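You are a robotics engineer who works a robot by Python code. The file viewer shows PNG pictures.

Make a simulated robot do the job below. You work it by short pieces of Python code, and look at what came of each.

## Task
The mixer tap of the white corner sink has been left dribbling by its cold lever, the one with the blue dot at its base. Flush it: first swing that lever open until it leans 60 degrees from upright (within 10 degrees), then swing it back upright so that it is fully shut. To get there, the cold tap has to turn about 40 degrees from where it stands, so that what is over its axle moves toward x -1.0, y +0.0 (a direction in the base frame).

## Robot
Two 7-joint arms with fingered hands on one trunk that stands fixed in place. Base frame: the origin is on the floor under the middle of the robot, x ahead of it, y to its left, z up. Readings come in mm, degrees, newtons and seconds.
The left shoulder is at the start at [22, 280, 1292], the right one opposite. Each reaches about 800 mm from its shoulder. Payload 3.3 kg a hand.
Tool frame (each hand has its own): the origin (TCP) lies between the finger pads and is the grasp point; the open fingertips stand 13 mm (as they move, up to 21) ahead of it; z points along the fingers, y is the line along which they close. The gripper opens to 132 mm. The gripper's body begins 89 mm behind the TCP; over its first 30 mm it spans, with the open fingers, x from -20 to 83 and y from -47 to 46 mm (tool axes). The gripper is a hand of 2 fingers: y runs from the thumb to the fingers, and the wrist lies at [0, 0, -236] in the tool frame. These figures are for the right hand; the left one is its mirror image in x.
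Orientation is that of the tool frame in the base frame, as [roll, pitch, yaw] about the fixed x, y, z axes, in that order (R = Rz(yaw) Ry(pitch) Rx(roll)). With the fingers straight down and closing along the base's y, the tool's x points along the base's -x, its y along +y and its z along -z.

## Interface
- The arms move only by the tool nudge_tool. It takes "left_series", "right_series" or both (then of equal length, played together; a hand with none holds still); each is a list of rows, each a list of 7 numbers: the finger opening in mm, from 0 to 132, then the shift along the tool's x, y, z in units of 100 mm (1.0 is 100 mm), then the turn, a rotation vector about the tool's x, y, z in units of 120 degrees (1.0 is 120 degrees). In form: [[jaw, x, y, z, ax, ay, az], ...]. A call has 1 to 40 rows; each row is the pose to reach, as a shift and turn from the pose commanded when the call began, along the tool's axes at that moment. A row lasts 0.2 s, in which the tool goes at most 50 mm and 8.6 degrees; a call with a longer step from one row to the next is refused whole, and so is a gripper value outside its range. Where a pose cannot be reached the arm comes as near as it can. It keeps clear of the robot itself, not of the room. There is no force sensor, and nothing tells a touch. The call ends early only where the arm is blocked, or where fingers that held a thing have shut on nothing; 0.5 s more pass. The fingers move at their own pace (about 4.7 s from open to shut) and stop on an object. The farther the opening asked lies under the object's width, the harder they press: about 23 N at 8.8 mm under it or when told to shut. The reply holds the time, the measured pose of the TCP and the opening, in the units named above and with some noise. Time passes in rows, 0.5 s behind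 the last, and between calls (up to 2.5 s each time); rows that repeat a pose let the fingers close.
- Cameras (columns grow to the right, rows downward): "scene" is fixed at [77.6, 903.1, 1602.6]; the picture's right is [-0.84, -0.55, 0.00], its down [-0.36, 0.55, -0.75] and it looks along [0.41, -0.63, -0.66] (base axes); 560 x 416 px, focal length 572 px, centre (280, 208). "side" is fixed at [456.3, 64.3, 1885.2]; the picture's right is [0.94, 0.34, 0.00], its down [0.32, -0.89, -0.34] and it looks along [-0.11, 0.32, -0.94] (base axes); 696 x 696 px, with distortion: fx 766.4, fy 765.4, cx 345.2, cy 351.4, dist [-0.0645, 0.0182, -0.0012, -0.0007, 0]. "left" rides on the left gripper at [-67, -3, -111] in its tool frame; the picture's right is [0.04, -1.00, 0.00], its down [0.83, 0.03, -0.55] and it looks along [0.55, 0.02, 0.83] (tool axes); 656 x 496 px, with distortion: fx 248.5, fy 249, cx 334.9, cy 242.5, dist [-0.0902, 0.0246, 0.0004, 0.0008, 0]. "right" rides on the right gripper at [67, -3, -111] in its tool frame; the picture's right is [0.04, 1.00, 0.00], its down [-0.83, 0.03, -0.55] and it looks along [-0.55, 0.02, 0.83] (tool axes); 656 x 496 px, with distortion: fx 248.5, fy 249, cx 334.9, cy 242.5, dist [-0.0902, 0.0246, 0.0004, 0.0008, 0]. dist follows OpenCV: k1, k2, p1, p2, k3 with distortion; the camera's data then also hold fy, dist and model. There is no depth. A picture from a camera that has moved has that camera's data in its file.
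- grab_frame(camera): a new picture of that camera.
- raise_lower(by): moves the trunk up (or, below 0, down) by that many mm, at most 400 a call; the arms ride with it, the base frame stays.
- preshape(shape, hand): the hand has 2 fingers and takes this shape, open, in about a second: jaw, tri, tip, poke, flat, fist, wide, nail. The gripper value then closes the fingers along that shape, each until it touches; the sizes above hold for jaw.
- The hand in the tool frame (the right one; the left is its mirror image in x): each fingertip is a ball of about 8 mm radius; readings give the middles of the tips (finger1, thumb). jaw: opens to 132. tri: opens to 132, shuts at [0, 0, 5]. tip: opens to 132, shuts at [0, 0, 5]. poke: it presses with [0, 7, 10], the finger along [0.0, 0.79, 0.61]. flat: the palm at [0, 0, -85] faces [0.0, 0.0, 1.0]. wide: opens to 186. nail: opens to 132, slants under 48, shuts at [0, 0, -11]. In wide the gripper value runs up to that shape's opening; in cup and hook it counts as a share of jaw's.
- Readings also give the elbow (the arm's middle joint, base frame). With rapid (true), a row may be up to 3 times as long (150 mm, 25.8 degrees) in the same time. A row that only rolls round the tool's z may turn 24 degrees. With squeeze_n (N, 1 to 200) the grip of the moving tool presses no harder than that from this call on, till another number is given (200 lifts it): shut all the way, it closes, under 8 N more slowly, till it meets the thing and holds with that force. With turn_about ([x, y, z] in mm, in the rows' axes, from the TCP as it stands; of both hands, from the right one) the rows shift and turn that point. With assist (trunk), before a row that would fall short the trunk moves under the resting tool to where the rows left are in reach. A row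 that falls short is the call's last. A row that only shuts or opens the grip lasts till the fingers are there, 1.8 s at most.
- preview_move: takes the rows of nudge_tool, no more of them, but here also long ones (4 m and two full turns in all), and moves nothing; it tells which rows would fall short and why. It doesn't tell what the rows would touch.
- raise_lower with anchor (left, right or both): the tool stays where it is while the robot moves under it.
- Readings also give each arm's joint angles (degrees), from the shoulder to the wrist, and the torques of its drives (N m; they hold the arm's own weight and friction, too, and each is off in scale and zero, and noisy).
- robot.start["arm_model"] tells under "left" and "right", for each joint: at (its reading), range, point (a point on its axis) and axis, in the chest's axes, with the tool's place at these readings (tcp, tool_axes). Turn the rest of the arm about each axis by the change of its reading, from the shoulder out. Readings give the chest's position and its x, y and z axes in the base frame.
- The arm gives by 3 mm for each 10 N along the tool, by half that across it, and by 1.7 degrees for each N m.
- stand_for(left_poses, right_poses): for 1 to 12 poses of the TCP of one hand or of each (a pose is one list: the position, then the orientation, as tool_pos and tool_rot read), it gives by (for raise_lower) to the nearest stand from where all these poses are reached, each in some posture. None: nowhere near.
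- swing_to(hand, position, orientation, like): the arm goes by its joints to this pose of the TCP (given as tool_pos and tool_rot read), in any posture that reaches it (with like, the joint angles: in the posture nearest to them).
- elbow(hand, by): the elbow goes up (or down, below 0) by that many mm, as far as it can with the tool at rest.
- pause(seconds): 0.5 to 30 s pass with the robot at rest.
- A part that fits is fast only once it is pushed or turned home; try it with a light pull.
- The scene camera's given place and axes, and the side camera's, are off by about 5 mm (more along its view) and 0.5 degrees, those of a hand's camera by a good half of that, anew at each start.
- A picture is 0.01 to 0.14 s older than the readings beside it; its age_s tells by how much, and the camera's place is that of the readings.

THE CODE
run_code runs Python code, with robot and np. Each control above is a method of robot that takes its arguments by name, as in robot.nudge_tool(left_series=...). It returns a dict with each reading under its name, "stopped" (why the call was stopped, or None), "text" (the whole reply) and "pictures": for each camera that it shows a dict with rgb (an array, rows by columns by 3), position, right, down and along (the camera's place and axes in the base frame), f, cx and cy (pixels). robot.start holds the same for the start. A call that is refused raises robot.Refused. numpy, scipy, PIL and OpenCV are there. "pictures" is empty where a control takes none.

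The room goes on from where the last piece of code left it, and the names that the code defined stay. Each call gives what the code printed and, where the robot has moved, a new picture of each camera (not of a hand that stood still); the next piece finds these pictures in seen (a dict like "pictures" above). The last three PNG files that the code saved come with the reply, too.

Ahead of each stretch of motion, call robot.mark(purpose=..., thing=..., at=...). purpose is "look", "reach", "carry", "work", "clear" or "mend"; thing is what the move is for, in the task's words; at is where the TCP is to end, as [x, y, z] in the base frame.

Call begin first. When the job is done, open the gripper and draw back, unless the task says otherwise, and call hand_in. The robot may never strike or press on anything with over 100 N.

Request:
begin()

```text
The code runs in /workdir/runs/start0.
time_s: 0.0
left_tool_pos: [376.6, 424.1, 1280.3]
left_tool_rot: [-179.9, 0.0, 180.0]
left_opening: 131.9
left_shape: jaw
left_fingertips: [[-0.5, 73.7, 5.0], [0.5, -74.9, 5.2]]
left_joint angles: [149.1, 1.3, 125.8, 72.3, 83.7, 65.6, -57.1]
left_joint torques: [13.8, -5.03, -1.0, -4.1, 0.12, -0.14, -0.16]
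left_elbow: [188.0, 309.6, 1532.9]
right_tool_pos: [283.1, 17.8, 1166.7]
right_tool_rot: [-179.9, -0.1, -180.0]
right_opening: 131.9
right_shape: jaw
right_fingertips: [[-0.6, 74.5, 4.3], [0.3, -74.2, 5.7]]
right_joint angles: [127.9, -12.4, -89.6, 86.5, -83.7, 37.0, 101.1]
right_joint torques: [7.0, 4.67, 6.16, -3.34, 0.02, 0.0, 0.08]
right_elbow: [241.6, -192.8, 1463.9]
trunk travel left (down, up): [-573.0, 188.0]
chest position: [3.3, 0.7, 1291.3]
chest axes: [[1.0, -0.0002, -0.0092], [0.0002, 1.0, -0.0008], [0.0092, 0.0008, 1.0]]
at 0 s; pictures: scene, right, left, side
```

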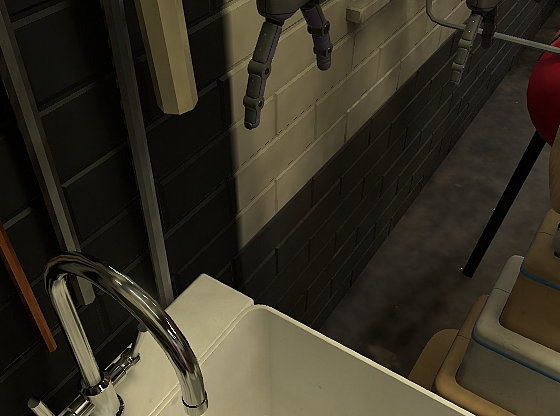

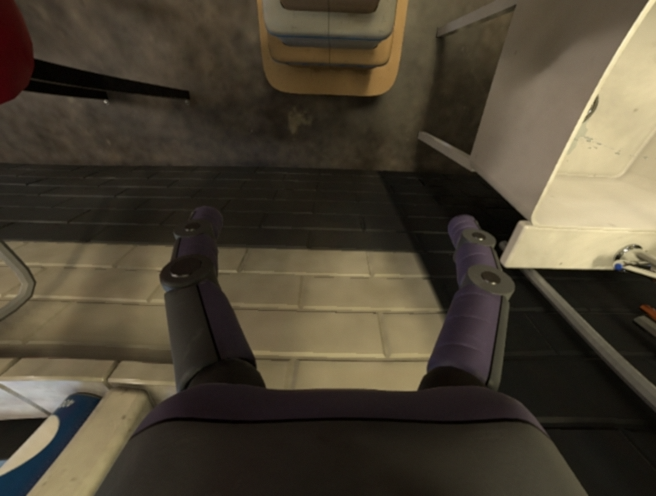

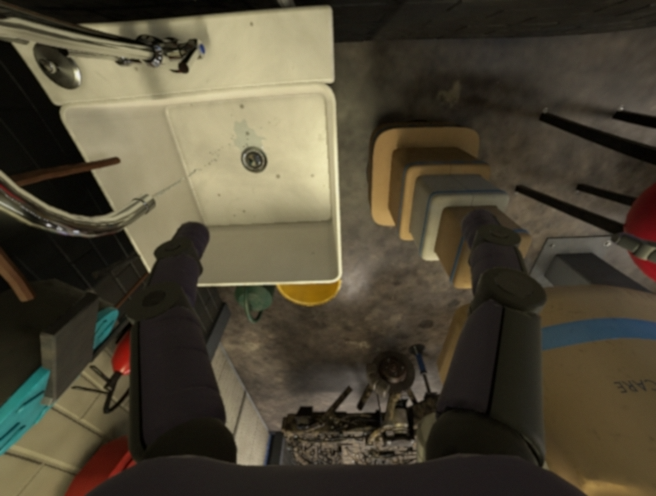

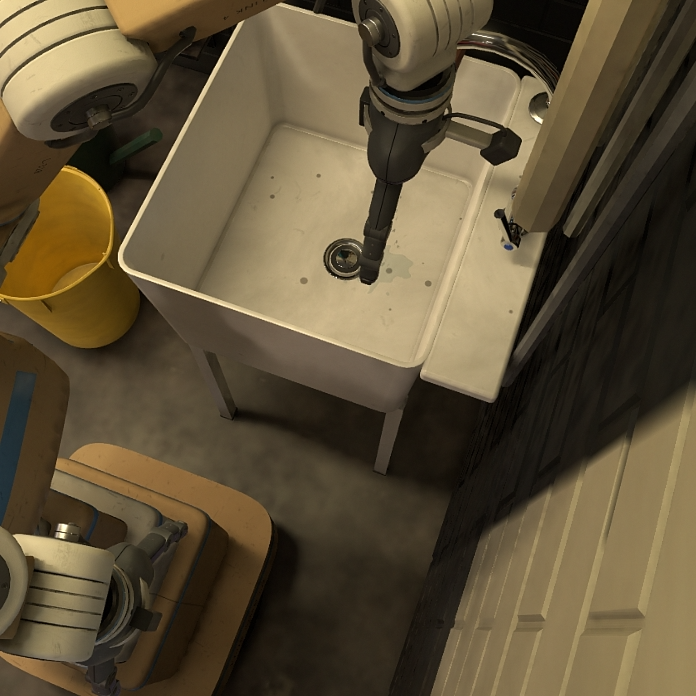

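```python
from PIL import Image
import cv2
P=robot.start['pictures']
print(robot.start.keys())
for k,v in P.items():
    print(k,{a:b for a,b in v.items() if a!='rgb'})
def crop(pic,box,s,name,gain=1.0):
    im=Image.fromarray(pic['rgb']).crop(box)
    im=im.resize((im.width*s,im.height*s),Image.BICUBIC)
    a=(np.array(im)/255.)**(1/gain)*255
    Image.fromarray(a.astype('uint8')).save(name)
crop(P['scene'],(0,240,240,416),4,'a.png',1.5)
crop(P['left'],(90,0,250,120),6,'b.png',1.3)
crop(P['side'],(460,170,580,290),8,'c.png',1.4)
print(robot.start['arm_model'])
```

```text
dict_keys(['stopped', 'text', 'time_s', 'left_tool_pos', 'left_tool_rot', 'left_opening', 'left_shape', 'left_fingertips', 'left_joint angles', 'left_joint torques', 'left_elbow', 'right_tool_pos', 'right_tool_rot', 'right_opening', 'right_shape', 'right_fingertips', 'right_joint angles', 'right_joint torques', 'right_elbow', 'trunk travel left (down, up)', 'chest position', 'chest axes', 'pictures', 'arm_model'])
scene {'position': array([  77.6,  903.1, 1602.6]), 'right': array([-0.8351, -0.5501,  0.    ]), 'down': array([-0.3636,  0.552 , -0.7504]), 'along': array([ 0.4128, -0.6267, -0.661 ]), 'f': 571.5, 'cx': 280.0, 'cy': 208.0, 'age_s': 0.131}
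right {'position': array([ 217.3,   15.2, 1278.4]), 'right': array([-0.0382,  0.9993, -0.0017]), 'down': array([0.8327, 0.0327, 0.5527]), 'along': array([ 0.5523,  0.0197, -0.8334]), 'f': 248.5, 'cx': 334.9, 'cy': 242.5, 'fy': 249.0, 'dist': array([-0.0902,  0.0246,  0.0004,  0.0008,  0.    ]), 'model': 'radial', 'age_s': 0.112}
left {'position': array([ 442.1,  420.6, 1392.7]), 'right': array([-4.240e-02, -9.991e-01,  5.000e-04]), 'down': array([-0.8319,  0.0356,  0.5538]), 'along': array([-0.5533,  0.0231, -0.8327]), 'f': 248.5, 'cx': 334.9, 'cy': 242.5, 'fy': 249.0, 'dist': array([-0.0902,  0.0246,  0.0004,  0.0008,  0.    ]), 'model': 'radial', 'age_s': 0.128}
side {'position': array([ 456.3,   64.3, 1885.2]), 'right': array([0.9407, 0.3391, 0.    ]), 'down': array([ 0.3192, -0.8854, -0.3378]), 'along': array([-0.1146,  0.3178, -0.9412]), 'f': 766.4, 'cx': 345.2, 'cy': 351.4, 'fy': 765.4, 'dist': array([-0.0645,  0.0182, -0.0012, -0.0007,  0.    ]), 'model': 'radial', 'age_s': 0.131}
{'left': {'at': [149.11, 1.28, 125.78, 72.34, 83.72, 65.59, -57.05], 'range': [[-66.0, 170.0], [-23.0, 147.0], [-147.0, 147.0], [2.0, 144.0], [-84.0, 84.0], [-115.0, 115.0], [-172.0, 172.0]], 'point': [[17.9, 213.1, 0.7], [17.9, 279.1, 0.8], [62.7, 281.0, 75.8], [180.9, 308.4, 241.9], [314.3, 456.4, 260.1], [368.6, 421.3, 231.3], [369.1, 421.4, 176.3]], 'axis': [[0.0, -1.0, -0.0008], [-0.859, -0.0004, 0.512], [-0.5119, -0.0216, -0.8588], [-0.7036, 0.5842, 0.4047], [-0.3382, 0.2256, -0.9136], [0.5442, 0.8389, 0.0057], [-0.0093, -0.0007, 1.0]], 'slides': [False, False, False, False, False, False, False], 'tcp': [370.8, 421.5, -5.0], 'tool_axes': [[-1.0, 0.0004, -0.0093], [0.0004, 1.0, 0.0007], [0.0093, 0.0007, -1.0]]}, 'right': {'at': [127.95, -12.38, -89.64, 86.47, -83.67, 36.97, 101.09],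 'range': [[-66.0, 170.0], [-23.0, 147.0], [-147.0, 147.0], [2.0, 144.0], [-84.0, 84.0], [-115.0, 115.0], [-172.0, 172.0]], 'point': [[17.9, -215.2, 0.3], [17.9, -281.3, 0.3], [85.1, -262.6, 52.9], [237.1, -191.4, 172.0], [234.4, 8.6, 171.7], [276.7, 16.8, 115.5], [277.2, 16.9, 60.5]], 'axis': [[0.0, -1.0, -0.0008], [0.6162, 0.0007, -0.7876], [0.7693, 0.2138, 0.602], [-0.6151, -0.0069, 0.7884], [0.7785, 0.1532, 0.6087], [-0.1921, 0.9814, -0.0014], [0.0092, 0.0004, -1.0]], 'slides': [False, False, False, False, False, False, False], 'tcp': [278.8, 16.9, -120.8], 'tool_axes': [[-1.0, 0.0004, -0.0092], [0.0004, 1.0, 0.0004], [0.0092, 0.0004, -1.0]]}}
at 0 s; pictures: a.png, b.png, c.png
```

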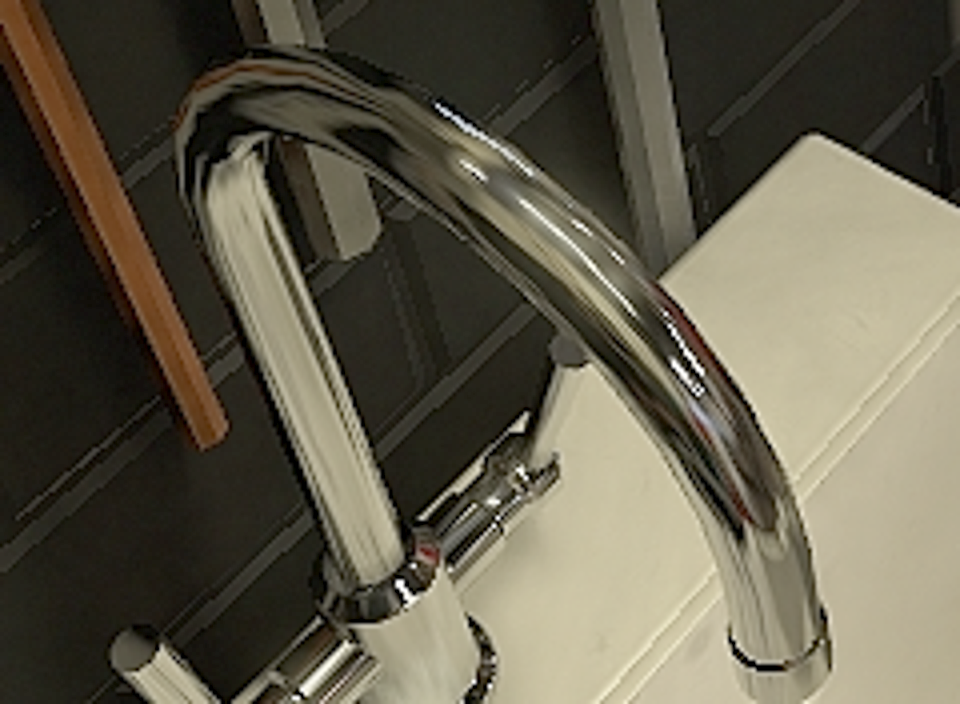

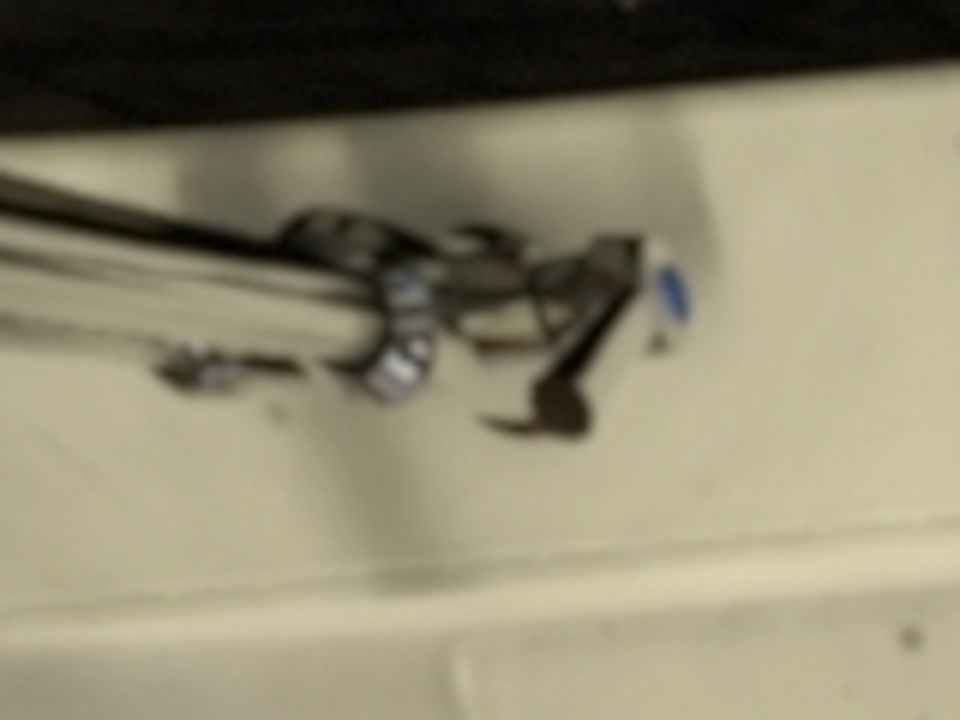

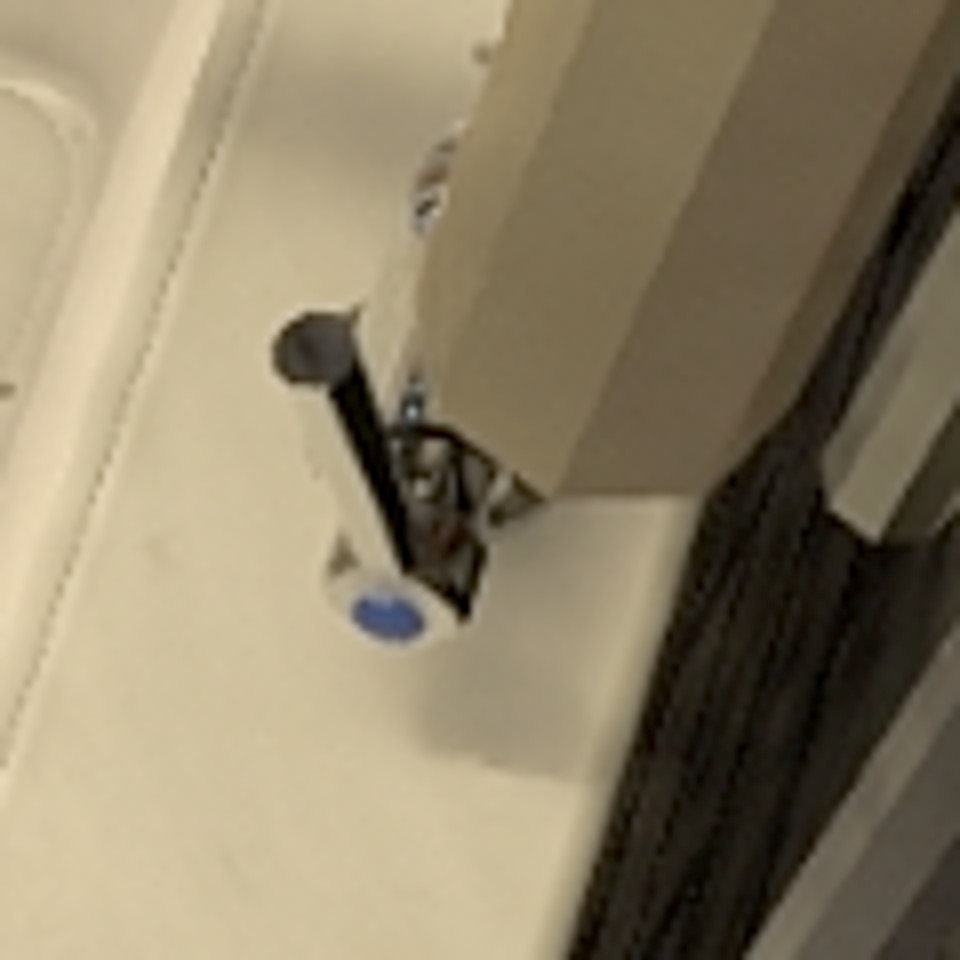

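```python
def ray(pic,u,v):
    K=np.array([[pic['f'],0,pic['cx']],[0,pic.get('fy',pic['f']),pic['cy']],[0,0,1.]])
    d=pic.get('dist',np.zeros(5))
    p=cv2.undistortPointsIter(np.array([[[u,v]]],float),K,np.array(d,float),None,None,(3,100,1e-9))[0,0]
    r=pic['right']*p[0]+pic['down']*p[1]+pic['along']
    return np.array(pic['position'],float),r/np.linalg.norm(r)
def proj(pic,X):
    X=np.atleast_2d(np.array(X,float))-pic['position']
    c=np.stack([X@pic['right'],X@pic['down'],X@pic['along']],1)
    K=np.array([[pic['f'],0,pic['cx']],[0,pic.get('fy',pic['f']),pic['cy']],[0,0,1.]])
    return cv2.projectPoints(c,np.zeros(3),np.zeros(3),K,np.array(pic.get('dist',np.zeros(5)),float))[0][:,0]
def tri(obs):
    A=np.zeros((3,3));b=np.zeros(3);rs=[]
    for pic,u,v in obs:
        o,r=ray(pic,u,v);M=np.eye(3)-np.outer(r,r);A+=M;b+=M@o;rs.append((o,M))
    X=np.linalg.solve(A,b)
    return X.round(1),[round(float(np.linalg.norm(M@(X-o))),1) for o,M in rs]
def onz(pic,u,v,z,ax=2):
    o,r=ray(pic,u,v);return (o+r*(z-o[ax])/r[ax]).round(1)
S,L,D,Rr=P['scene'],P['left'],P['side'],P['right']
print('tip',tri([(S,142.2,327.5),(L,183.7,67.5),(D,499.4,213.4)]))
print('dot',tri([(Rr,618,267),(L,202,49.2),(D,508.5,247.1)]))
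print('dot',tri([(L,202,49.2),(D,508.5,247.1)]))
print('ledge corner back',tri([(S,203,273),(L,332,5),(D,495,402)]))
print('ledge corner front',tri([(S,253,301),(L,333,82),(D,420,375)]))
print('spout end',tri([(S,196,410),(L,152,202)]))
crop(Rr,(560,200,656,320),8,'a.png',1.4)
crop(S,(0,0,560,416),2,'b.png',1.8)
crop(D,(348,0,696,420),3,'c.png',1.6)
```

```text
tip (array([474.9, 622.1, 995.9]), [1.6, 3.9, 4.6])
dot (array([505.7, 632.8, 897.4]), [2.9, 4.6, 3.9])
dot (array([508.1, 654.5, 855.5]), [2.7, 2.7])
ledge corner back (array([556.2, 416.1, 858.7]), [3.2, 4.5, 5.5])
ledge corner front (array([445.2, 419.1, 859.8]), [4.7, 5.1, 6.4])
spout end (array([ 311. ,  699.3, 1067.2]), [2.1, 2.1])
at 0 s; pictures: a.png, b.png, c.png
```

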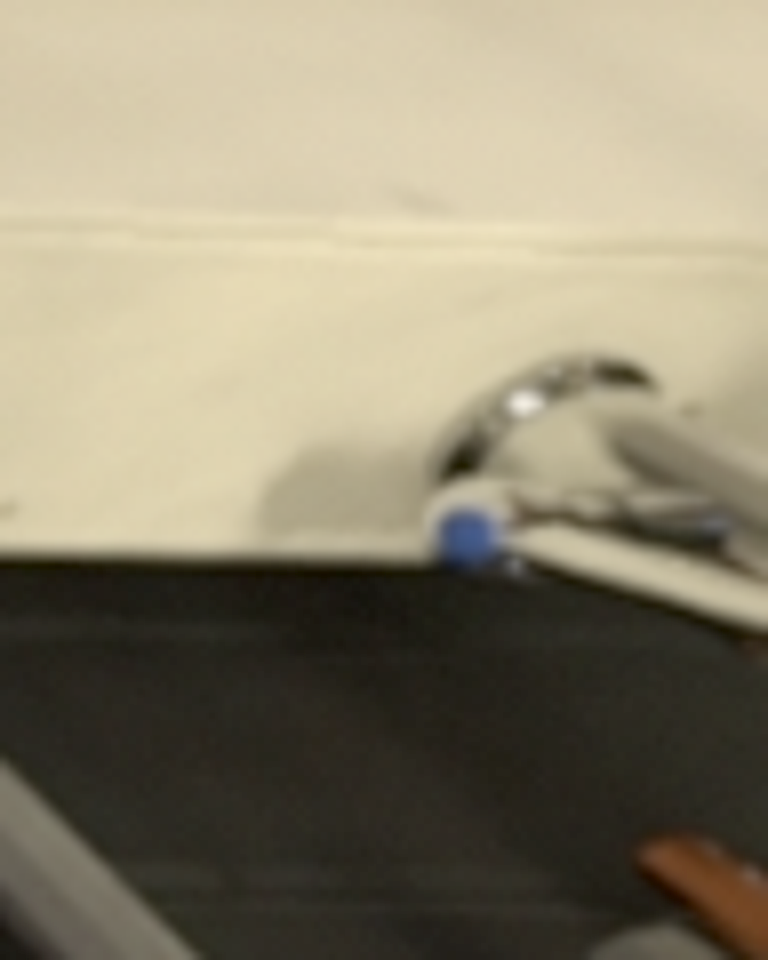

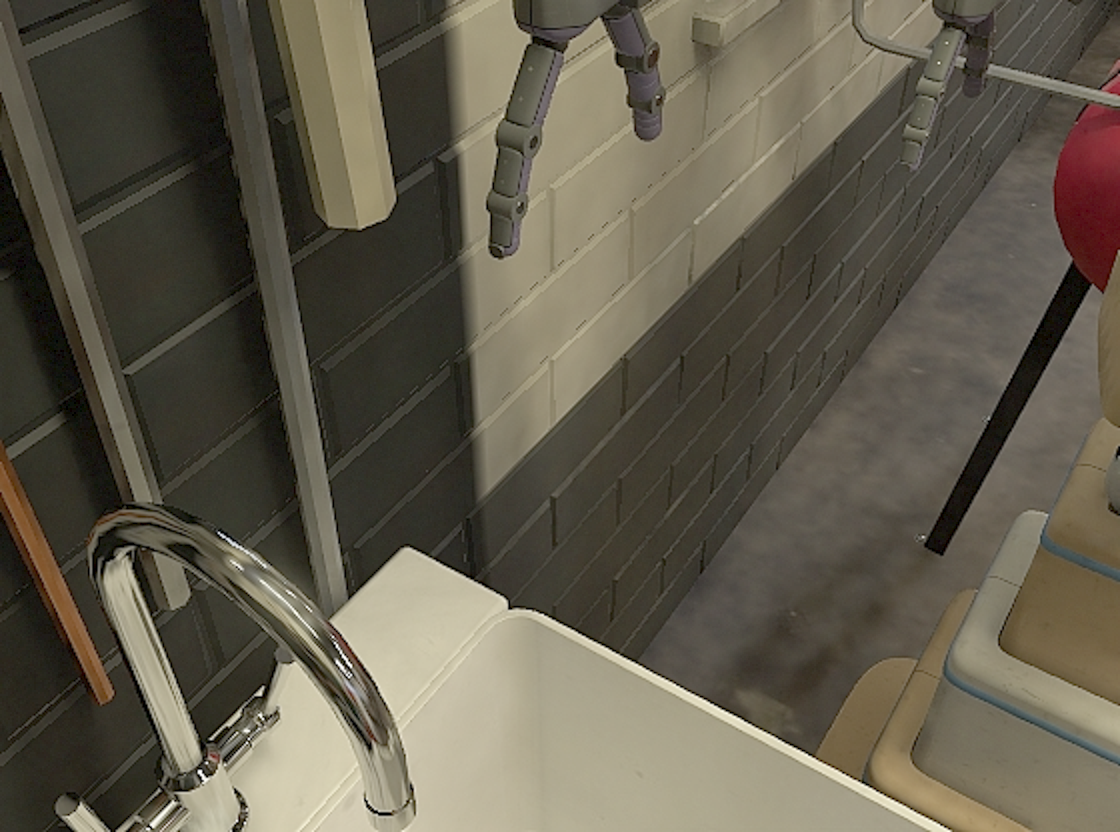

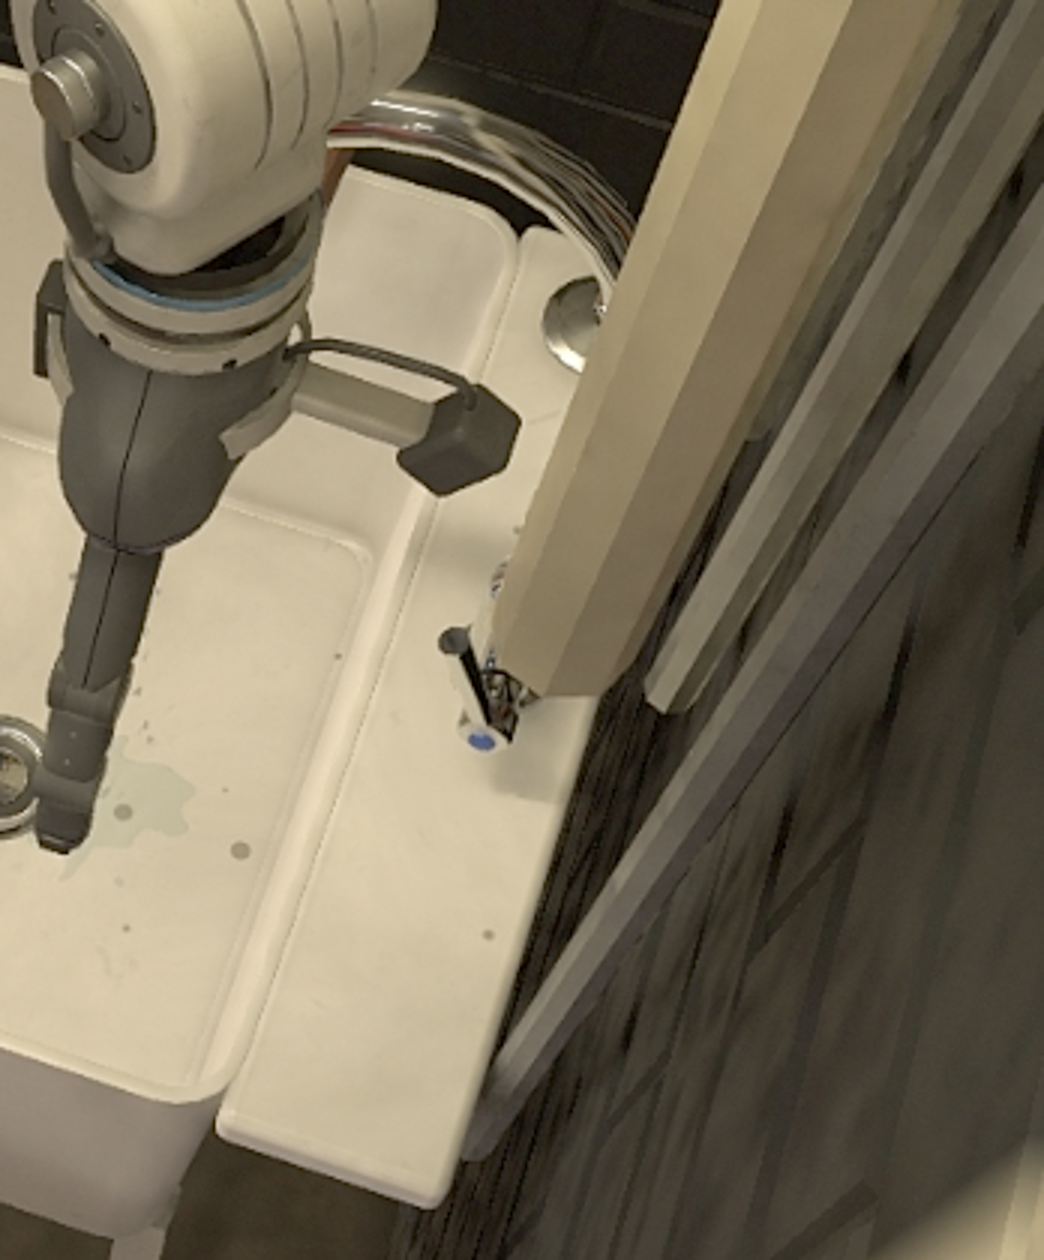

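```python
print('wood handle bottom',tri([(S,178,104),(D,537,215)]))
print('grey2 bottom',tri([(S,86,300),(D,572,231)]))
print('orange bottom',tri([(S,53,350),(Rr,642,307)]))
# long grey rod as a line: intersection of planes
def plane(pic,a,b):
    o,r1=ray(pic,*a);_,r2=ray(pic,*b);n=np.cross(r1,r2);return o,n/np.linalg.norm(n)
def hit(pic,uv,pl):
    o,r=ray(pic,*uv);return (o+r*((pl[0]-o)@pl[1])/(r@pl[1])).round(1)
pl=plane(S,(112,0),(166,300))
for uv in [(510,372),(570,275),(630,175),(690,85)]: print('rod',hit(D,uv,pl))
for uv in [(530,272),(590,335),(650,395)]: print('rodR',hit(Rr,uv,pl))
print('wall foot',onz(Rr,100,166,0),onz(Rr,400,172,0),onz(D,420,590,0),onz(S,325,325,0),onz(L,400,40,0))
for uv in [(60,262),(85,262),(120,285),(160,322),(185,365)]: print('spout',onz(S,*uv,699,1))
crop(L,(40,0,360,300),3,'a.png',1.0)
crop(D,(230,130,560,420),3,'b.png',1.2)
crop(Rr,(456,0,656,300),4,'c.png',1.2)
```

```text
wood handle bottom (array([ 504.7,  473.8, 1244.7]), [1.2, 1.2])
grey2 bottom (array([573.8, 628.3, 991.8]), [1.8, 1.8])
orange bottom (array([583.1, 693. , 943.3]), [2.7, 2.7])
rod [571.3 499.4 758.7]
rod [ 567.8  495.2 1113.6]
rod [ 564.9  493.6 1317.1]
rod [ 566.6  489.7 1441.4]
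rodR [571.9 497.2 843.3]
rodR [ 571.4  494.  1021.1]
rodR [ 572.3  491.3 1119.3]
wall foot [  613.8 -1258.4     0. ] [607.9 370.    0. ] [597.3 195.6   0. ] [ 613.9 -192.7    0. ] [605.  118.1   0. ]
spout [ 471.4  699.  1190.8]
spout [ 427.6  699.  1216.4]
spout [ 383.8  699.  1212.1]
spout [ 340.   699.  1190.1]
spout [ 317.9  699.  1141.2]
at 0 s; pictures: a.png, b.png, c.png
```

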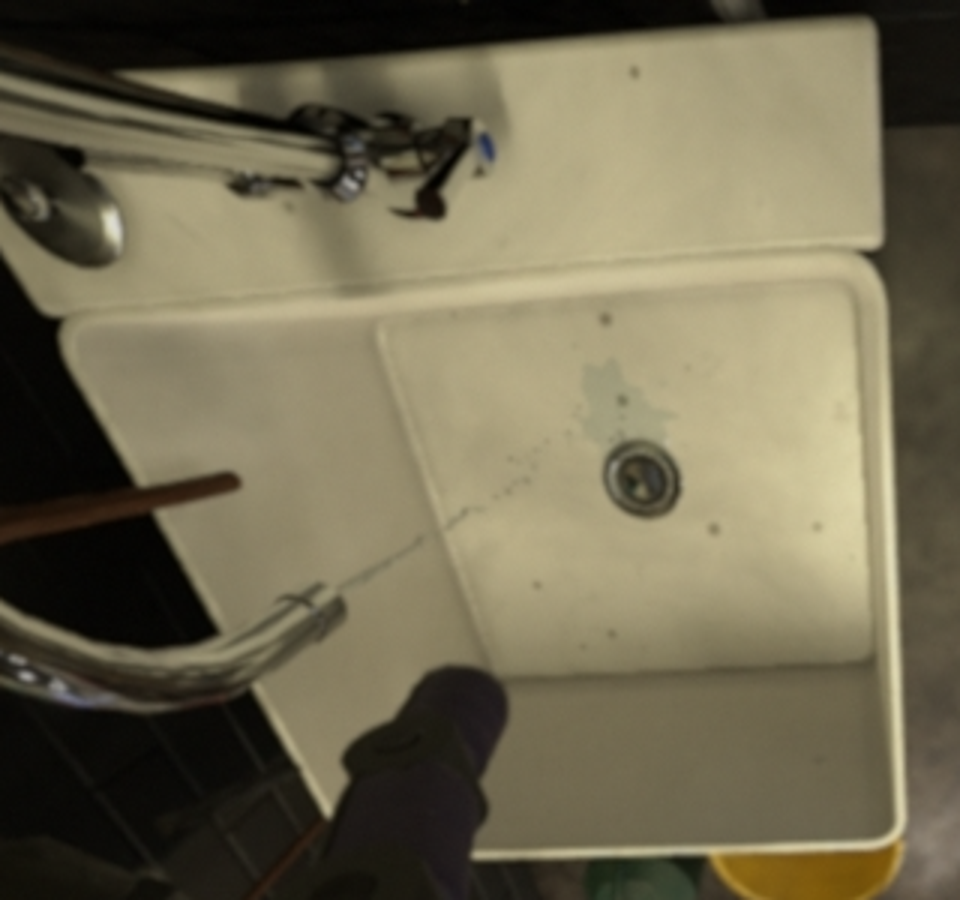

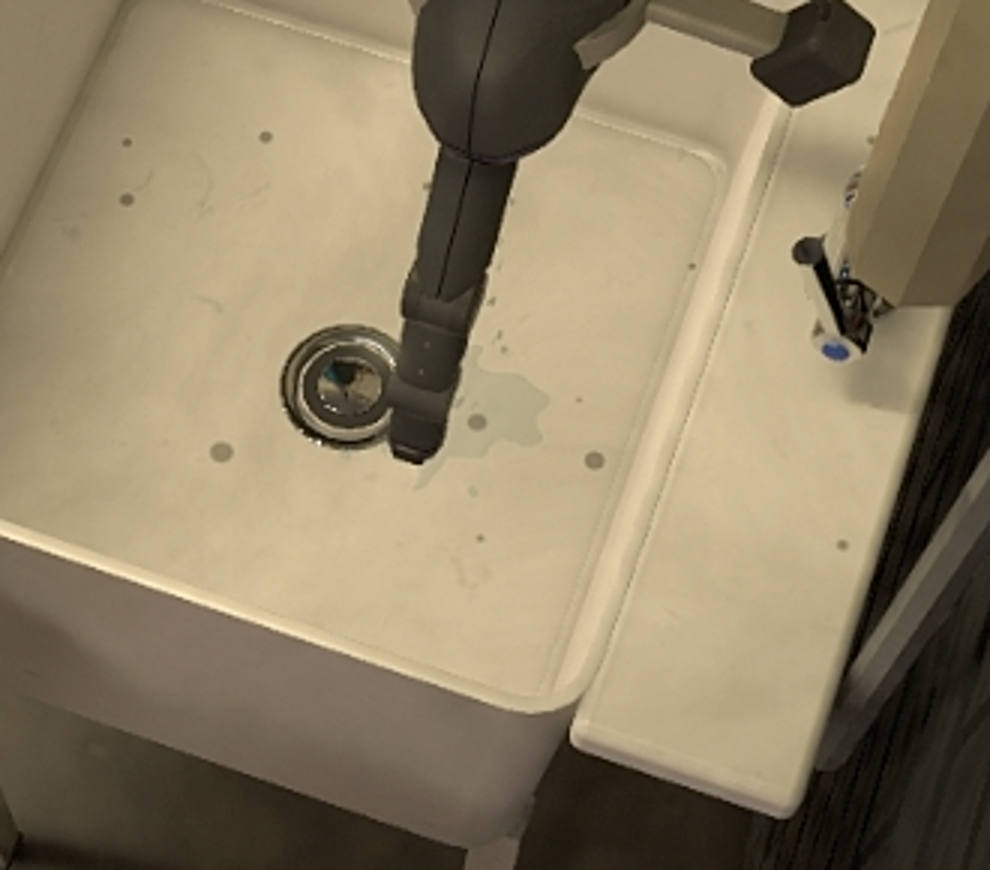

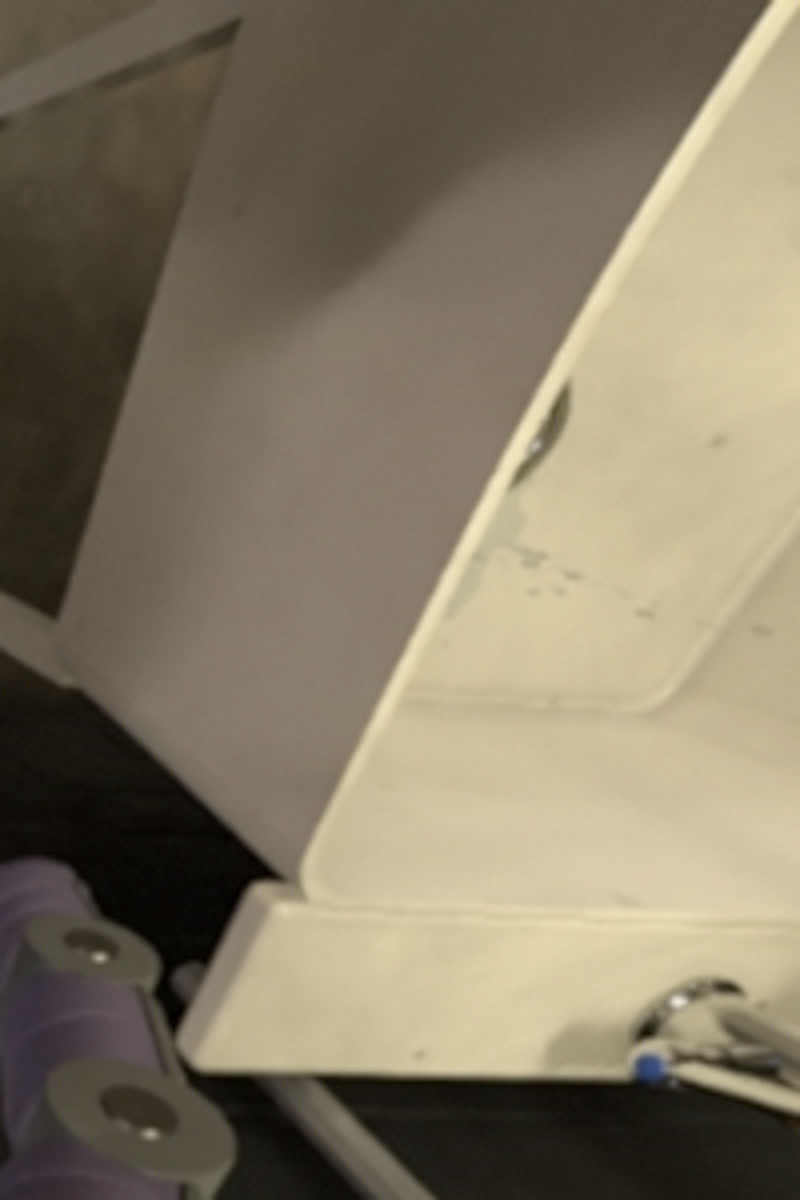

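```python
from scipy.optimize import least_squares
from scipy.spatial.transform import Rotation as Rot, Slerp
l3=lambda u,v:(40+u/3,v/3); d3=lambda u,v:(230+u/3,130+v/3); r4=lambda u,v:(456+u/4,v/4)
pts={
'tip':{'S':(142.2,327.8),'L':(183.7,67.5),'D':(499.4,213.4)},
'dot':{'R':(618.4,267.3),'L':(202,49.2),'D':(508.5,247.1)},
'lspot':{'L':l3(634,72),'D':d3(842,545),'R':r4(420,1054)},
's1':{'L':l3(605,319),'D':d3(594,460)},
's2':{'L':l3(623,400),'D':d3(477,422)},
's3':{'L':l3(714,529),'D':d3(221,452)},
's4':{'L':l3(537,584),'D':d3(266,137),'R':r4(719,441)},
's5':{'L':l3(612,634),'D':d3(127,200)},
'cb':{'S':(203,272.5),'L':l3(874,15),'D':d3(797,812),'R':r4(192,1072)},
'cf':{'S':(254.5,299.5),'L':l3(882,248),'D':d3(571,736),'R':r4(272,897)},
'spout':{'S':(196.5,409),'L':l3(332,597)},
'wood':{'S':(178,104),'D':(537,215)},
}
cams={'S':S,'L':L,'D':D,'R':Rr}
def adj(pic,p):
    q=dict(pic);M=Rot.from_rotvec(np.radians(p[3:])).as_matrix()
    q['position']=pic['position']+p[:3]
    for k in('right','down','along'):q[k]=M@pic[k]
    return q
names=list(pts);X0=np.array([tri([(cams[c],*uv) for c,uv in pts[n].items()])[0] for n in names])
def res(x):
    r=[];cs={}
    for i,c in enumerate(cams):
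        p=x[6*i:6*i+6];cs[c]=adj(cams[c],p);s=1 if c in'SD' else .6
        r+=list(p[:3]/(4*s))+list(p[3:]/(.35*s))
    X=x[24:].reshape(-1,3)
    for n,Xi in zip(names,X):
        for c,uv in pts[n].items(): r+=list((proj(cs[c],Xi)[0]-uv)/({'wood':3,'spout':1.5,'cb':1,'cf':1}.get(n,.4)))
    return np.array(r)
sol=least_squares(res,np.r_[np.zeros(24),X0.ravel()])
cov=np.linalg.inv(sol.jac.T@sol.jac);sd=np.sqrt(np.diag(cov))
print(sol.cost,sol.x[:24].reshape(4,6).round(2))
for i,n in enumerate(names):print(n,sol.x[24+3*i:27+3*i].round(1),sd[24+3*i:27+3*i].round(1))
C={c:adj(cams[c],sol.x[6*i:6*i+6]) for i,c in enumerate(cams)}
zl=sol.x[24+3*names.index('cb')+2]
print('ledge back edge',[onz(C['L'],*l3(*uv),zl) for uv in[(130,70),(450,47),(850,16)]])
print('hub in S',onz(C['S'],129,358,505,0),'body top',onz(C['S'],94,382,505,0),'hot tip',onz(C['S'],33.5,402,505,0))
```

```text
993.1852753280081 [[ 3.190e+00  6.250e+00 -3.040e+00  1.030e+00 -3.200e-01  3.600e-01]
 [-5.800e-01  1.671e+01 -1.757e+01 -2.700e-01 -2.140e+00 -3.900e-01]
 [-3.577e+01  3.795e+01 -3.671e+01  1.000e-02 -2.710e+00 -1.080e+00]
 [ 1.231e+01 -3.263e+01  3.188e+01  2.520e+00  3.310e+00 -2.200e-01]]
tip [489.2 639.4 983.6] [2.2 2.8 3.4]
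dot [515.6 629.2 932.4] [2.4 3.2 4.1]
lspot [552.8 568.4 866.3] [2.5 3.  4.3]
s1 [432.8 699.6 593.6] [ 2.8  6.6 13.8]
s2 [360.5 690.7 612.3] [ 2.8  6.  12.1]
s3 [223.8 625.1 601.4] [3.2 4.6 9.7]
s4 [194.2 809.5 642.7] [3.  5.4 7. ]
s5 [116.2 756.5 617. ] [ 4.   6.  10.2]
cb [571.4 437.8 851.4] [2.7 2.6 4.6]
cf [459.5 438.9 850.6] [2.4 2.6 4.4]
spout [ 328.1  711.3 1046.3] [2.5 3.1 3.6]
wood [ 504.3  493.2 1239.9] [3.2 3.7 4.3]
ledge back edge [array([576.9, 855.6, 851.4]), array([576.3, 671.4, 851.4]), array([574.4, 448.1, 851.4])]
hub in S [505.  662.1 929.5] body top [505.  719.5 948.5] hot tip [ 505.   792.  1007.5]
at 0 s; pictures: none, as the robot has not moved
```

```python
np.set_printoptions(suppress=True,linewidth=160)
del pts['s4']['R']
X0=np.array([tri([(cams[c],*uv) for c,uv in pts[n].items()])[0] for n in names])
sol=least_squares(res,np.r_[np.zeros(24),X0.ravel()])
cov=np.linalg.inv(sol.jac.T@sol.jac);sd=np.sqrt(np.diag(cov))
print(sol.cost,sol.x[:24].reshape(4,6).round(2));print(sol.fun[24:].round(1))
for i,n in enumerate(names):print(n,sol.x[24+3*i:27+3*i].round(1),sd[24+3*i:27+3*i].round(1))
C={c:adj(cams[c],sol.x[6*i:6*i+6]) for i,c in enumerate(cams)}
zl=sol.x[24+3*names.index('cb')+2]
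print('ledge back edge',[onz(C['L'],*l3(*uv),zl) for uv in[(130,70),(450,47),(850,16)]])
print('hub in S',onz(C['S'],129,358,505,0),'body top',onz(C['S'],94,382,505,0),'hot tip',onz(C['S'],33.5,402,505,0))
```

```text
9.494832934520039 [[-1.31  2.51  0.28  0.22  0.23 -0.12]
 [ 0.07 -2.06 -2.93 -0.16  0.01 -0.09]
 [ 0.54  0.39  0.81  0.15 -0.06  0.11]
 [ 0.2   1.02  2.54  0.19 -0.15  0.12]]
[-0.2 -0.1 -0.1  0.1 -0.2  0.2  0.7 -1.   0.8 -0.9  0.2 -0.3 -0.4  0.9  0.2  0.2 -0.6  0.9 -0.  -0.2 -0.1 -0.1  0.  -0.1 -0.  -0.   0.1 -0.1 -0.  -0.1 -0.3
  0.3  0.   0.2  0.2 -0.2 -0.  -0.1 -0.1 -0.4 -0.2  0.6  0.4 -0.1 -0.6 -0.   1.   0.9  0.2 -0.8 -0.2  0.1  0.5  1.   0.1  0.  -0.1 -0.1 -0.4 -0.1 -0.3  0.1]
tip [474.8 624.8 989.5] [2.2 2.8 3.3]
dot [504.  627.5 908. ] [2.4 3.3 4.2]
lspot [538.1 554.9 858.1] [2.5 3.  4.3]
s1 [396.7 701.5 555.8] [ 3.1  7.1 14.9]
s2 [319.3 695.9 567.3] [ 3.4  6.7 14.1]
s3 [172.9 623.1 561.6] [ 4.   5.  11.4]
s4 [117.6 851.1 560.6] [ 5.8  9.5 16.2]
s5 [ 50.3 770.4 567.9] [ 5.6  7.1 13.1]
cb [555.5 418.4 856.3] [2.7 2.7 4.5]
cf [443.7 418.1 854.2] [2.4 2.6 4.3]
spout [ 312.7  700.1 1057.6] [2.5 3.1 3.5]
wood [ 503.7  477.4 1242.1] [3.2 3.8 4.4]
ledge back edge [array([556.9, 843.2, 856.3]), array([557.2, 656.7, 856.3]), array([556.4, 431.2, 856.3])]
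hub in S [505.  637.1 911.1] body top [505.  696.8 931. ] hot tip [505.  772.8 992.4]
at 0 s; pictures: none, as the robot has not moved
```

```python
H=np.array([503.5,627,908.])
def Ry(th): return Rot.from_rotvec([0,-np.radians(th),0]).as_matrix()   # top goes to -x
def R0(a,b):
    a,b=np.radians([a,b]);z=np.array([np.sin(a)*np.cos(b),np.cos(a)*np.cos(b),-np.sin(b)])
    y=np.array([-np.cos(a),np.sin(a),0]);return np.stack([np.cross(y,z),y,z],1)
def gpose(th,a,b,r=68,back=0):
    R=Ry(th)@R0(a,b);return H+Ry(th)@np.array([0,0,r])-back*R[:,2],R
def Rof(e): return Rot.from_euler('xyz',e,degrees=True).as_matrix()
def eul(R): return Rot.from_matrix(R).as_euler('xyz',degrees=True).round(1)
cmd=(np.array(robot.start['left_tool_pos']),Rof(robot.start['left_tool_rot']))
def rows(poses,jaws,base=None):
    p0,Rb=base or cmd
    if np.isscalar(jaws): jaws=[jaws]*len(poses)
    return [[float(j)]+list(map(float,Rb.T@(p-p0)/100))+list(map(float,np.degrees(Rot.from_matrix(Rb.T@R).as_rotvec())/120)) for (p,R),j in zip(poses,jaws)]
for a,b in[(15,35),(20,40),(25,45),(35,45)]:
    ps=[gpose(20,a,b,back=80),gpose(20,a,b),gpose(40,a,b),gpose(60,a,b),gpose(30,a,b),gpose(-2,a,b),gpose(-2,a,b,back=80)]
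    print(a,b,[(p-236*R[:,2]).round() for p,R in ps])
    r=robot.preview_move(left_series=rows(ps,50));print(r['text'])
print(r.keys())
```

```text
15 35 [array([ 355.,  377., 1119.]), array([ 387.,  440., 1082.]), array([ 334.,  440., 1032.]), array([302., 440., 966.]), array([ 358.,  440., 1059.]), array([ 461.,  440., 1113.]), array([ 445.,  377., 1159.])]
every row is in reach
left fingertips at the last pose, as now bent (base frame): [[418.0, 586.0, 1025.0], [562.0, 547.0, 1019.0]]
20 40 [array([ 333.,  400., 1134.]), array([ 370.,  457., 1093.]), array([ 315.,  457., 1037.]), array([282., 457., 964.]), array([ 340.,  457., 1067.]), array([ 449.,  457., 1130.]), array([ 430.,  400., 1182.])]
every row is in reach
left fingertips at the last pose, as now bent (base frame): [[417.0, 597.0, 1030.0], [557.0, 546.0, 1025.0]]
25 45 [array([ 315.,  424., 1150.]), array([ 357.,  476., 1105.]), array([ 298.,  476., 1043.]), array([265., 476., 964.]), array([ 325.,  476., 1076.]), array([ 441.,  476., 1145.]), array([ 419.,  424., 1203.])]
every row is in reach
left fingertips at the last pose, as now bent (base frame): [[417.0, 609.0, 1035.0], [552.0, 546.0, 1030.0]]
35 45 [array([ 283.,  444., 1138.]), array([ 333.,  490., 1096.]), array([ 279.,  490., 1026.]), array([252., 490., 943.]), array([ 303.,  490., 1064.]), array([ 416.,  490., 1146.]), array([ 386.,  444., 1204.])]
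every row is in reach
left fingertips at the last pose, as now bent (base frame): [[415.0, 625.0, 1035.0], [537.0, 539.0, 1030.0]]
dict_keys(['stopped', 'text', 'every row is in reach', 'left fingertips at the last pose, as now bent (base frame)', 'pictures'])
at 3 s; pictures: scene, side
```

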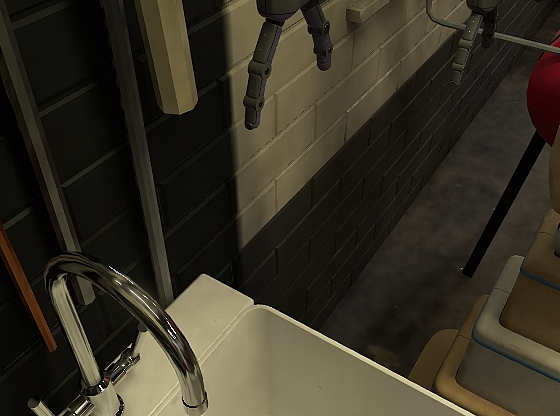

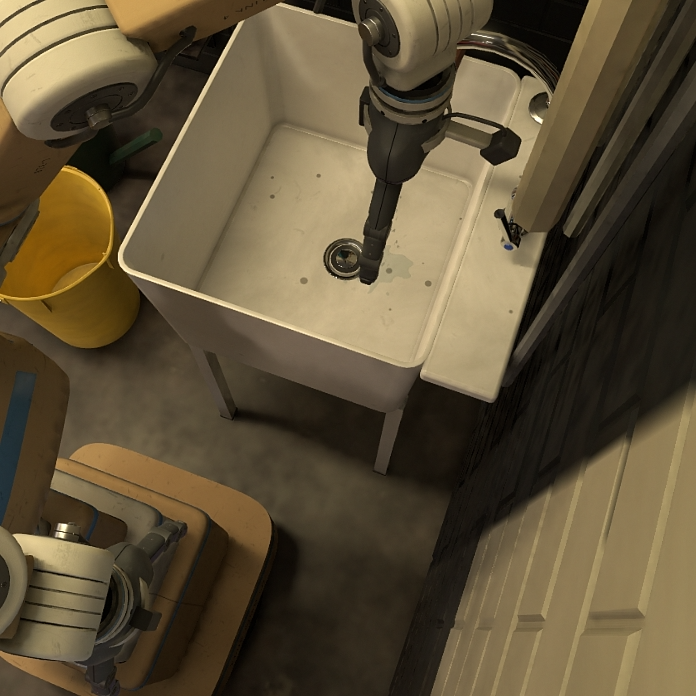

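```python
AM=robot.start['arm_model']['left']
cp=np.array(robot.start['chest position']);cA=np.array(robot.start['chest axes']).T
lo,hi=np.array(AM['range']).T
def fk(q):
    M=np.eye(3);t=np.zeros(3);js=[]
    for i in range(7):
        p=np.array(AM['point'][i]);a=np.array(AM['axis'][i]);js.append(cp+cA@(M@p+t))
        Ri=Rot.from_rotvec(a/np.linalg.norm(a)*np.radians(q[i]-AM['at'][i])).as_matrix()
        t=t+M@(p-Ri@p);M=M@Ri
    return cp+cA@(M@AM['tcp']+t),cA@M@np.array(AM['tool_axes']).T,np.array(js)
def ik(p,R,q0):
    def f(q):
        a,B,_=fk(q);return np.r_[a-p,np.degrees(Rot.from_matrix(B@R.T).as_rotvec())*4,(q-q0)*.03,(q-(lo+hi)/2)/(hi-lo)*1.0]
    s=least_squares(f,np.clip(q0,lo+.01,hi-.01),bounds=(lo,hi));return s.x,np.linalg.norm(s.fun[:6])
def path(A,B,n,ctrl=None,ease=True):
    sl=Slerp([0,1],Rot.from_matrix([A[1],B[1]]));out=[]
    for i in range(1,n+1):
        s=i/n
        if ease:s=.5*s+.5*(3*s*s-2*s**3)
        c=(A[0]+B[0])/2 if ctrl is None else np.array(ctrl)
        out.append(((1-s)**2*A[0]+2*s*(1-s)*c+s*s*B[0],sl(s).as_matrix()))
    return out
for a,b in[(20,35),(25,40)]:
    pre=gpose(20,a,b,back=70)
    ps=path(cmd,pre,12)+[gpose(t,a,b) for t in(20,30,40,50,60,45,30,15,0)]+[gpose(0,a,b,back=60)]
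    q=np.array(AM['at']);print(a,b)
    for p,R in ps:
        q,e=ik(p,R,q);j=fk(q)[2];print(p.round(),q.round(),round(e,1),'el',j[3].round(),'j5',j[4].round(),'wr',j[5].round(),'cam',(p+R@[-67,-3,-111]).round())
```

```text
20 35
[ 380.  432. 1266.] [147.  -4. 118.  80.  79.  56. -65.] 0.0 el [ 195.  284. 1527.] j5 [ 310.  448. 1539.] wr [ 367.  427. 1502.] cam [ 441.  431. 1381.]
[ 385.  442. 1247.] [144.  -9. 112.  89.  73.  46. -71.] 0.0 el [ 203.  260. 1520.] j5 [ 298.  436. 1523.] wr [ 354.  429. 1481.] cam [ 437.  443. 1366.]
[ 391.  454. 1224.] [141. -13. 109.  99.  68.  36. -75.] 0.0 el [ 212.  240. 1510.] j5 [ 288.  425. 1501.] wr [ 340.  429. 1453.] cam [ 431.  456. 1347.]
[ 398.  468. 1198.] [138. -16. 108. 108.  62.  24. -75.] 0.0 el [ 222.  225. 1497.] j5 [ 280.  414. 1472.] wr [ 327.  428. 1420.] cam [ 424.  469. 1325.]
[ 405.  483. 1170.] [134. -18. 108. 115.  57.  11. -73.] 0.0 el [ 235.  214. 1481.] j5 [ 277.  405. 1438.] wr [ 316.  424. 1381.] cam [ 417.  481. 1299.]
[ 412.  499. 1142.] [128. -20. 110. 120.  51.  -3. -67.] 0.0 el [ 251.  207. 1458.] j5 [ 280.  396. 1399.] wr [ 308.  419. 1338.] cam [ 410.  492. 1271.]
[ 420.  514. 1113.] [121. -21. 113. 123.  44. -17. -55.] 0.0 el [ 268.  199. 1427.] j5 [ 289.  384. 1356.] wr [ 305.  413. 1293.] cam [ 403.  501. 1241.]
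[ 427.  529. 1085.] [114. -23. 118. 123.  32. -27. -38.] 0.0 el [ 281.  189. 1392.] j5 [ 302.  369. 1307.] wr [ 307.  406. 1247.] cam [ 398.  508. 1210.]
[ 434.  543. 1059.] [109. -23. 127. 121.  13. -31. -18.] 0.0 el [ 289.  187. 1366.] j5 [ 313.  352. 1255.] wr [ 313.  400. 1204.] cam [ 395.  514. 1180.]
[ 439.  555. 1036.] [103. -23. 133. 116.  -3. -30.   0.] 0.0 el [ 295.  185. 1332.] j5 [ 322.  338. 1206.] wr [ 321.  396. 1165.] cam [ 393.  518. 1152.]
[ 444.  565. 1017.] [ 96. -23. 134. 110. -13. -26.  13.] 0.0 el [ 298.  185. 1300.] j5 [ 327.  331. 1165.] wr [ 331.  393. 1132.] cam [ 393.  521. 1127.]
[ 448.  573. 1003.] [ 92. -22. 135. 105. -19. -22.  21.] 0.0 el [ 299.  188. 1277.] j5 [ 332.  327. 1137.] wr [ 340.  391. 1108.] cam [ 393.  523. 1109.]
[480. 627. 972.] [ 85. -11. 131.  87. -16. -18.  16.] 0.0 el [ 308.  245. 1244.] j5 [ 359.  383. 1108.] wr [ 372.  445. 1077.] cam [ 425.  577. 1078.]
[470. 627. 967.] [ 80. -11. 135.  89. -28. -25.  31.] 0.0 el [ 303.  246. 1220.] j5 [ 335.  379. 1074.] wr [ 344.  445. 1051.] cam [ 397.  577. 1062.]
[460. 627. 960.] [ 74.  -9. 138.  87. -41. -28.  46.] 0.0 el [ 294.  253. 1190.] j5 [ 311.  376. 1033.] wr [ 322.  445. 1021.] cam [ 372.  577. 1041.]
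[451. 627. 952.] [ 67.  -7. 140.  80. -53. -27.  60.] 0.0 el [ 280.  263. 1155.] j5 [289. 376. 991.] wr [305. 445. 988.] cam [ 351.  577. 1016.]
[445. 627. 942.] [ 59.  -4. 142.  70. -63. -23.  69.] 0.0 el [ 258.  276. 1120.] j5 [273. 378. 948.] wr [294. 445. 952.] cam [334. 577. 988.]
[455. 627. 956.] [ 70.  -9. 137.  84. -46. -27.  55.] 0.0 el [ 285.  253. 1169.] j5 [ 298.  376. 1012.] wr [ 313.  445. 1005.] cam [ 361.  577. 1029.]
[470. 627. 967.] [ 78. -12. 130.  89. -25. -24.  34.] 0.0 el [ 300.  238. 1211.] j5 [ 333.  379. 1072.] wr [ 344.  445. 1051.] cam [ 397.  577. 1062.]
[486. 627. 974.] [ 84. -13. 125.  85.  -8. -12.  14.] 0.0 el [ 306.  239. 1241.] j5 [ 371.  385. 1121.] wr [ 387.  445. 1087.] cam [ 441.  577. 1084.]
[504. 627. 976.] [ 86. -10. 120.  74.   3.   6.  -1.] 0.0 el [ 310.  253. 1253.] j5 [ 411.  393. 1152.] wr [ 437.  445. 1111.] cam [ 488.  577. 1095.]
[ 487.  581. 1010.] [ 92. -21. 121.  88.   5.   3.  -0.] 0.0 el [ 302.  199. 1284.] j5 [ 397.  346. 1186.] wr [ 420.  399. 1146.] cam [ 472.  530. 1129.]
25 40
[ 380.  432. 1266.] [147.  -4. 118.  80.  79.  56. -65.] 0.0 el [ 195.  287. 1527.] j5 [ 310.  450. 1539.] wr [ 367.  428. 1502.] cam [ 441.  431. 1381.]
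[ 385.  443. 1247.] [144.  -8. 112.  89.  74.  47. -71.] 0.0 el [ 203.  264. 1521.] j5 [ 298.  440. 1524.] wr [ 355.  432. 1482.] cam [ 437.  444. 1366.]
[ 390.  455. 1225.] [141. -12. 109.  98.  68.  37. -75.] 0.0 el [ 212.  247. 1511.] j5 [ 288.  432. 1502.] wr [ 341.  435. 1455.] cam [ 431.  458. 1348.]
[ 396.  470. 1199.] [138. -14. 108. 106.  63.  25. -76.] 0.0 el [ 222.  235. 1500.] j5 [ 280.  425. 1474.] wr [ 327.  436. 1423.] cam [ 425.  473. 1326.]
[ 403.  485. 1172.] [135. -15. 108. 113.  58.  13. -75.] 0.0 el [ 234.  228. 1486.] j5 [ 275.  419. 1441.] wr [ 315.  436. 1385.] cam [ 417.  486. 1301.]
[ 410.  501. 1143.] [130. -16. 110. 119.  53.  -1. -71.] 0.0 el [ 249.  225. 1467.] j5 [ 276.  413. 1405.] wr [ 306.  433. 1344.] cam [ 410.  499. 1273.]
[ 417.  517. 1115.] [124. -16. 113. 122.  48. -15. -63.] 0.0 el [ 266.  223. 1441.] j5 [ 281.  407. 1365.] wr [ 300.  430. 1301.] cam [ 403.  510. 1244.]
[ 424.  533. 1088.] [117. -17. 116. 123.  40. -27. -50.] 0.0 el [ 282.  217. 1408.] j5 [ 291.  397. 1322.] wr [ 299.  426. 1257.] cam [ 397.  519. 1214.]
[ 430.  547. 1062.] [109. -19. 120. 121.  28. -35. -32.] 0.0 el [ 294.  206. 1368.] j5 [ 303.  383. 1275.] wr [ 302.  422. 1216.] cam [ 392.  526. 1184.]
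[ 435.  560. 1039.] [101. -21. 123. 118.  13. -38. -11.] 0.0 el [ 299.  196. 1330.] j5 [ 313.  367. 1227.] wr [ 307.  418. 1178.] cam [ 390.  532. 1157.]
[ 440.  570. 1021.] [ 95. -22. 127. 114.  -0. -36.   5.] 0.0 el [ 300.  193. 1299.] j5 [ 317.  357. 1185.] wr [ 313.  416. 1147.] cam [ 388.  536. 1134.]
[ 444.  578. 1006.] [ 91. -22. 128. 110.  -9. -33.  16.] 0.0 el [ 300.  194. 1277.] j5 [ 320.  351. 1155.] wr [ 320.  414. 1123.] cam [ 387.  539. 1117.]
[480. 627. 972.] [ 84. -11. 126.  91.  -7. -27.  13.] 0.0 el [ 308.  248. 1245.] j5 [ 350.  402. 1123.] wr [ 356.  463. 1088.] cam [ 424.  588. 1082.]
[470. 627. 967.] [ 80. -10. 131.  93. -23. -35.  28.] 0.0 el [ 304.  252. 1221.] j5 [ 323.  396. 1084.] wr [ 327.  463. 1060.] cam [ 395.  588. 1066.]
[460. 627. 960.] [ 74.  -7. 137.  90. -41. -38.  45.] 0.0 el [ 295.  263. 1189.] j5 [ 297.  393. 1037.] wr [ 304.  463. 1027.] cam [ 369.  588. 1044.]
[451. 627. 952.] [ 66.  -4. 142.  82. -57. -37.  60.] 0.0 el [ 278.  278. 1152.] j5 [274. 393. 989.] wr [286. 463. 991.] cam [ 348.  588. 1019.]
[445. 627. 942.] [ 58.  -1. 144.  70. -67. -33.  69.] 0.0 el [ 254.  293. 1115.] j5 [257. 395. 943.] wr [275. 463. 952.] cam [331. 588. 990.]
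[455. 627. 956.] [ 69.  -7. 137.  87. -48. -37.  55.] 0.0 el [ 285.  264. 1165.] j5 [ 283.  393. 1012.] wr [ 294.  463. 1009.] cam [ 358.  588. 1032.]
[470. 627. 967.] [ 77. -12. 127.  93. -20. -34.  32.] 0.0 el [ 300.  243. 1209.] j5 [ 322.  396. 1082.] wr [ 327.  463. 1060.] cam [ 395.  588. 1066.]
[486. 627. 974.] [ 83. -12. 119.  89.   2. -21.  10.] 0.0 el [ 307.  242. 1242.] j5 [ 363.  404. 1138.] wr [ 373.  463. 1101.] cam [ 440.  588. 1088.]
[504. 627. 976.] [ 86.  -9. 114.  76.  15.  -1.  -3.] 0.0 el [ 311.  258. 1258.] j5 [ 406.  413. 1173.] wr [ 427.  463. 1128.] cam [ 488.  588. 1099.]
[ 484.  585. 1015.] [ 92. -20. 113.  91.  17.  -4.  -5.] 0.0 el [ 304.  206. 1289.] j5 [ 390.  370. 1212.] wr [ 408.  421. 1166.] cam [ 469.  546. 1137.]
at 3 s; pictures: none, as the robot has not moved
```

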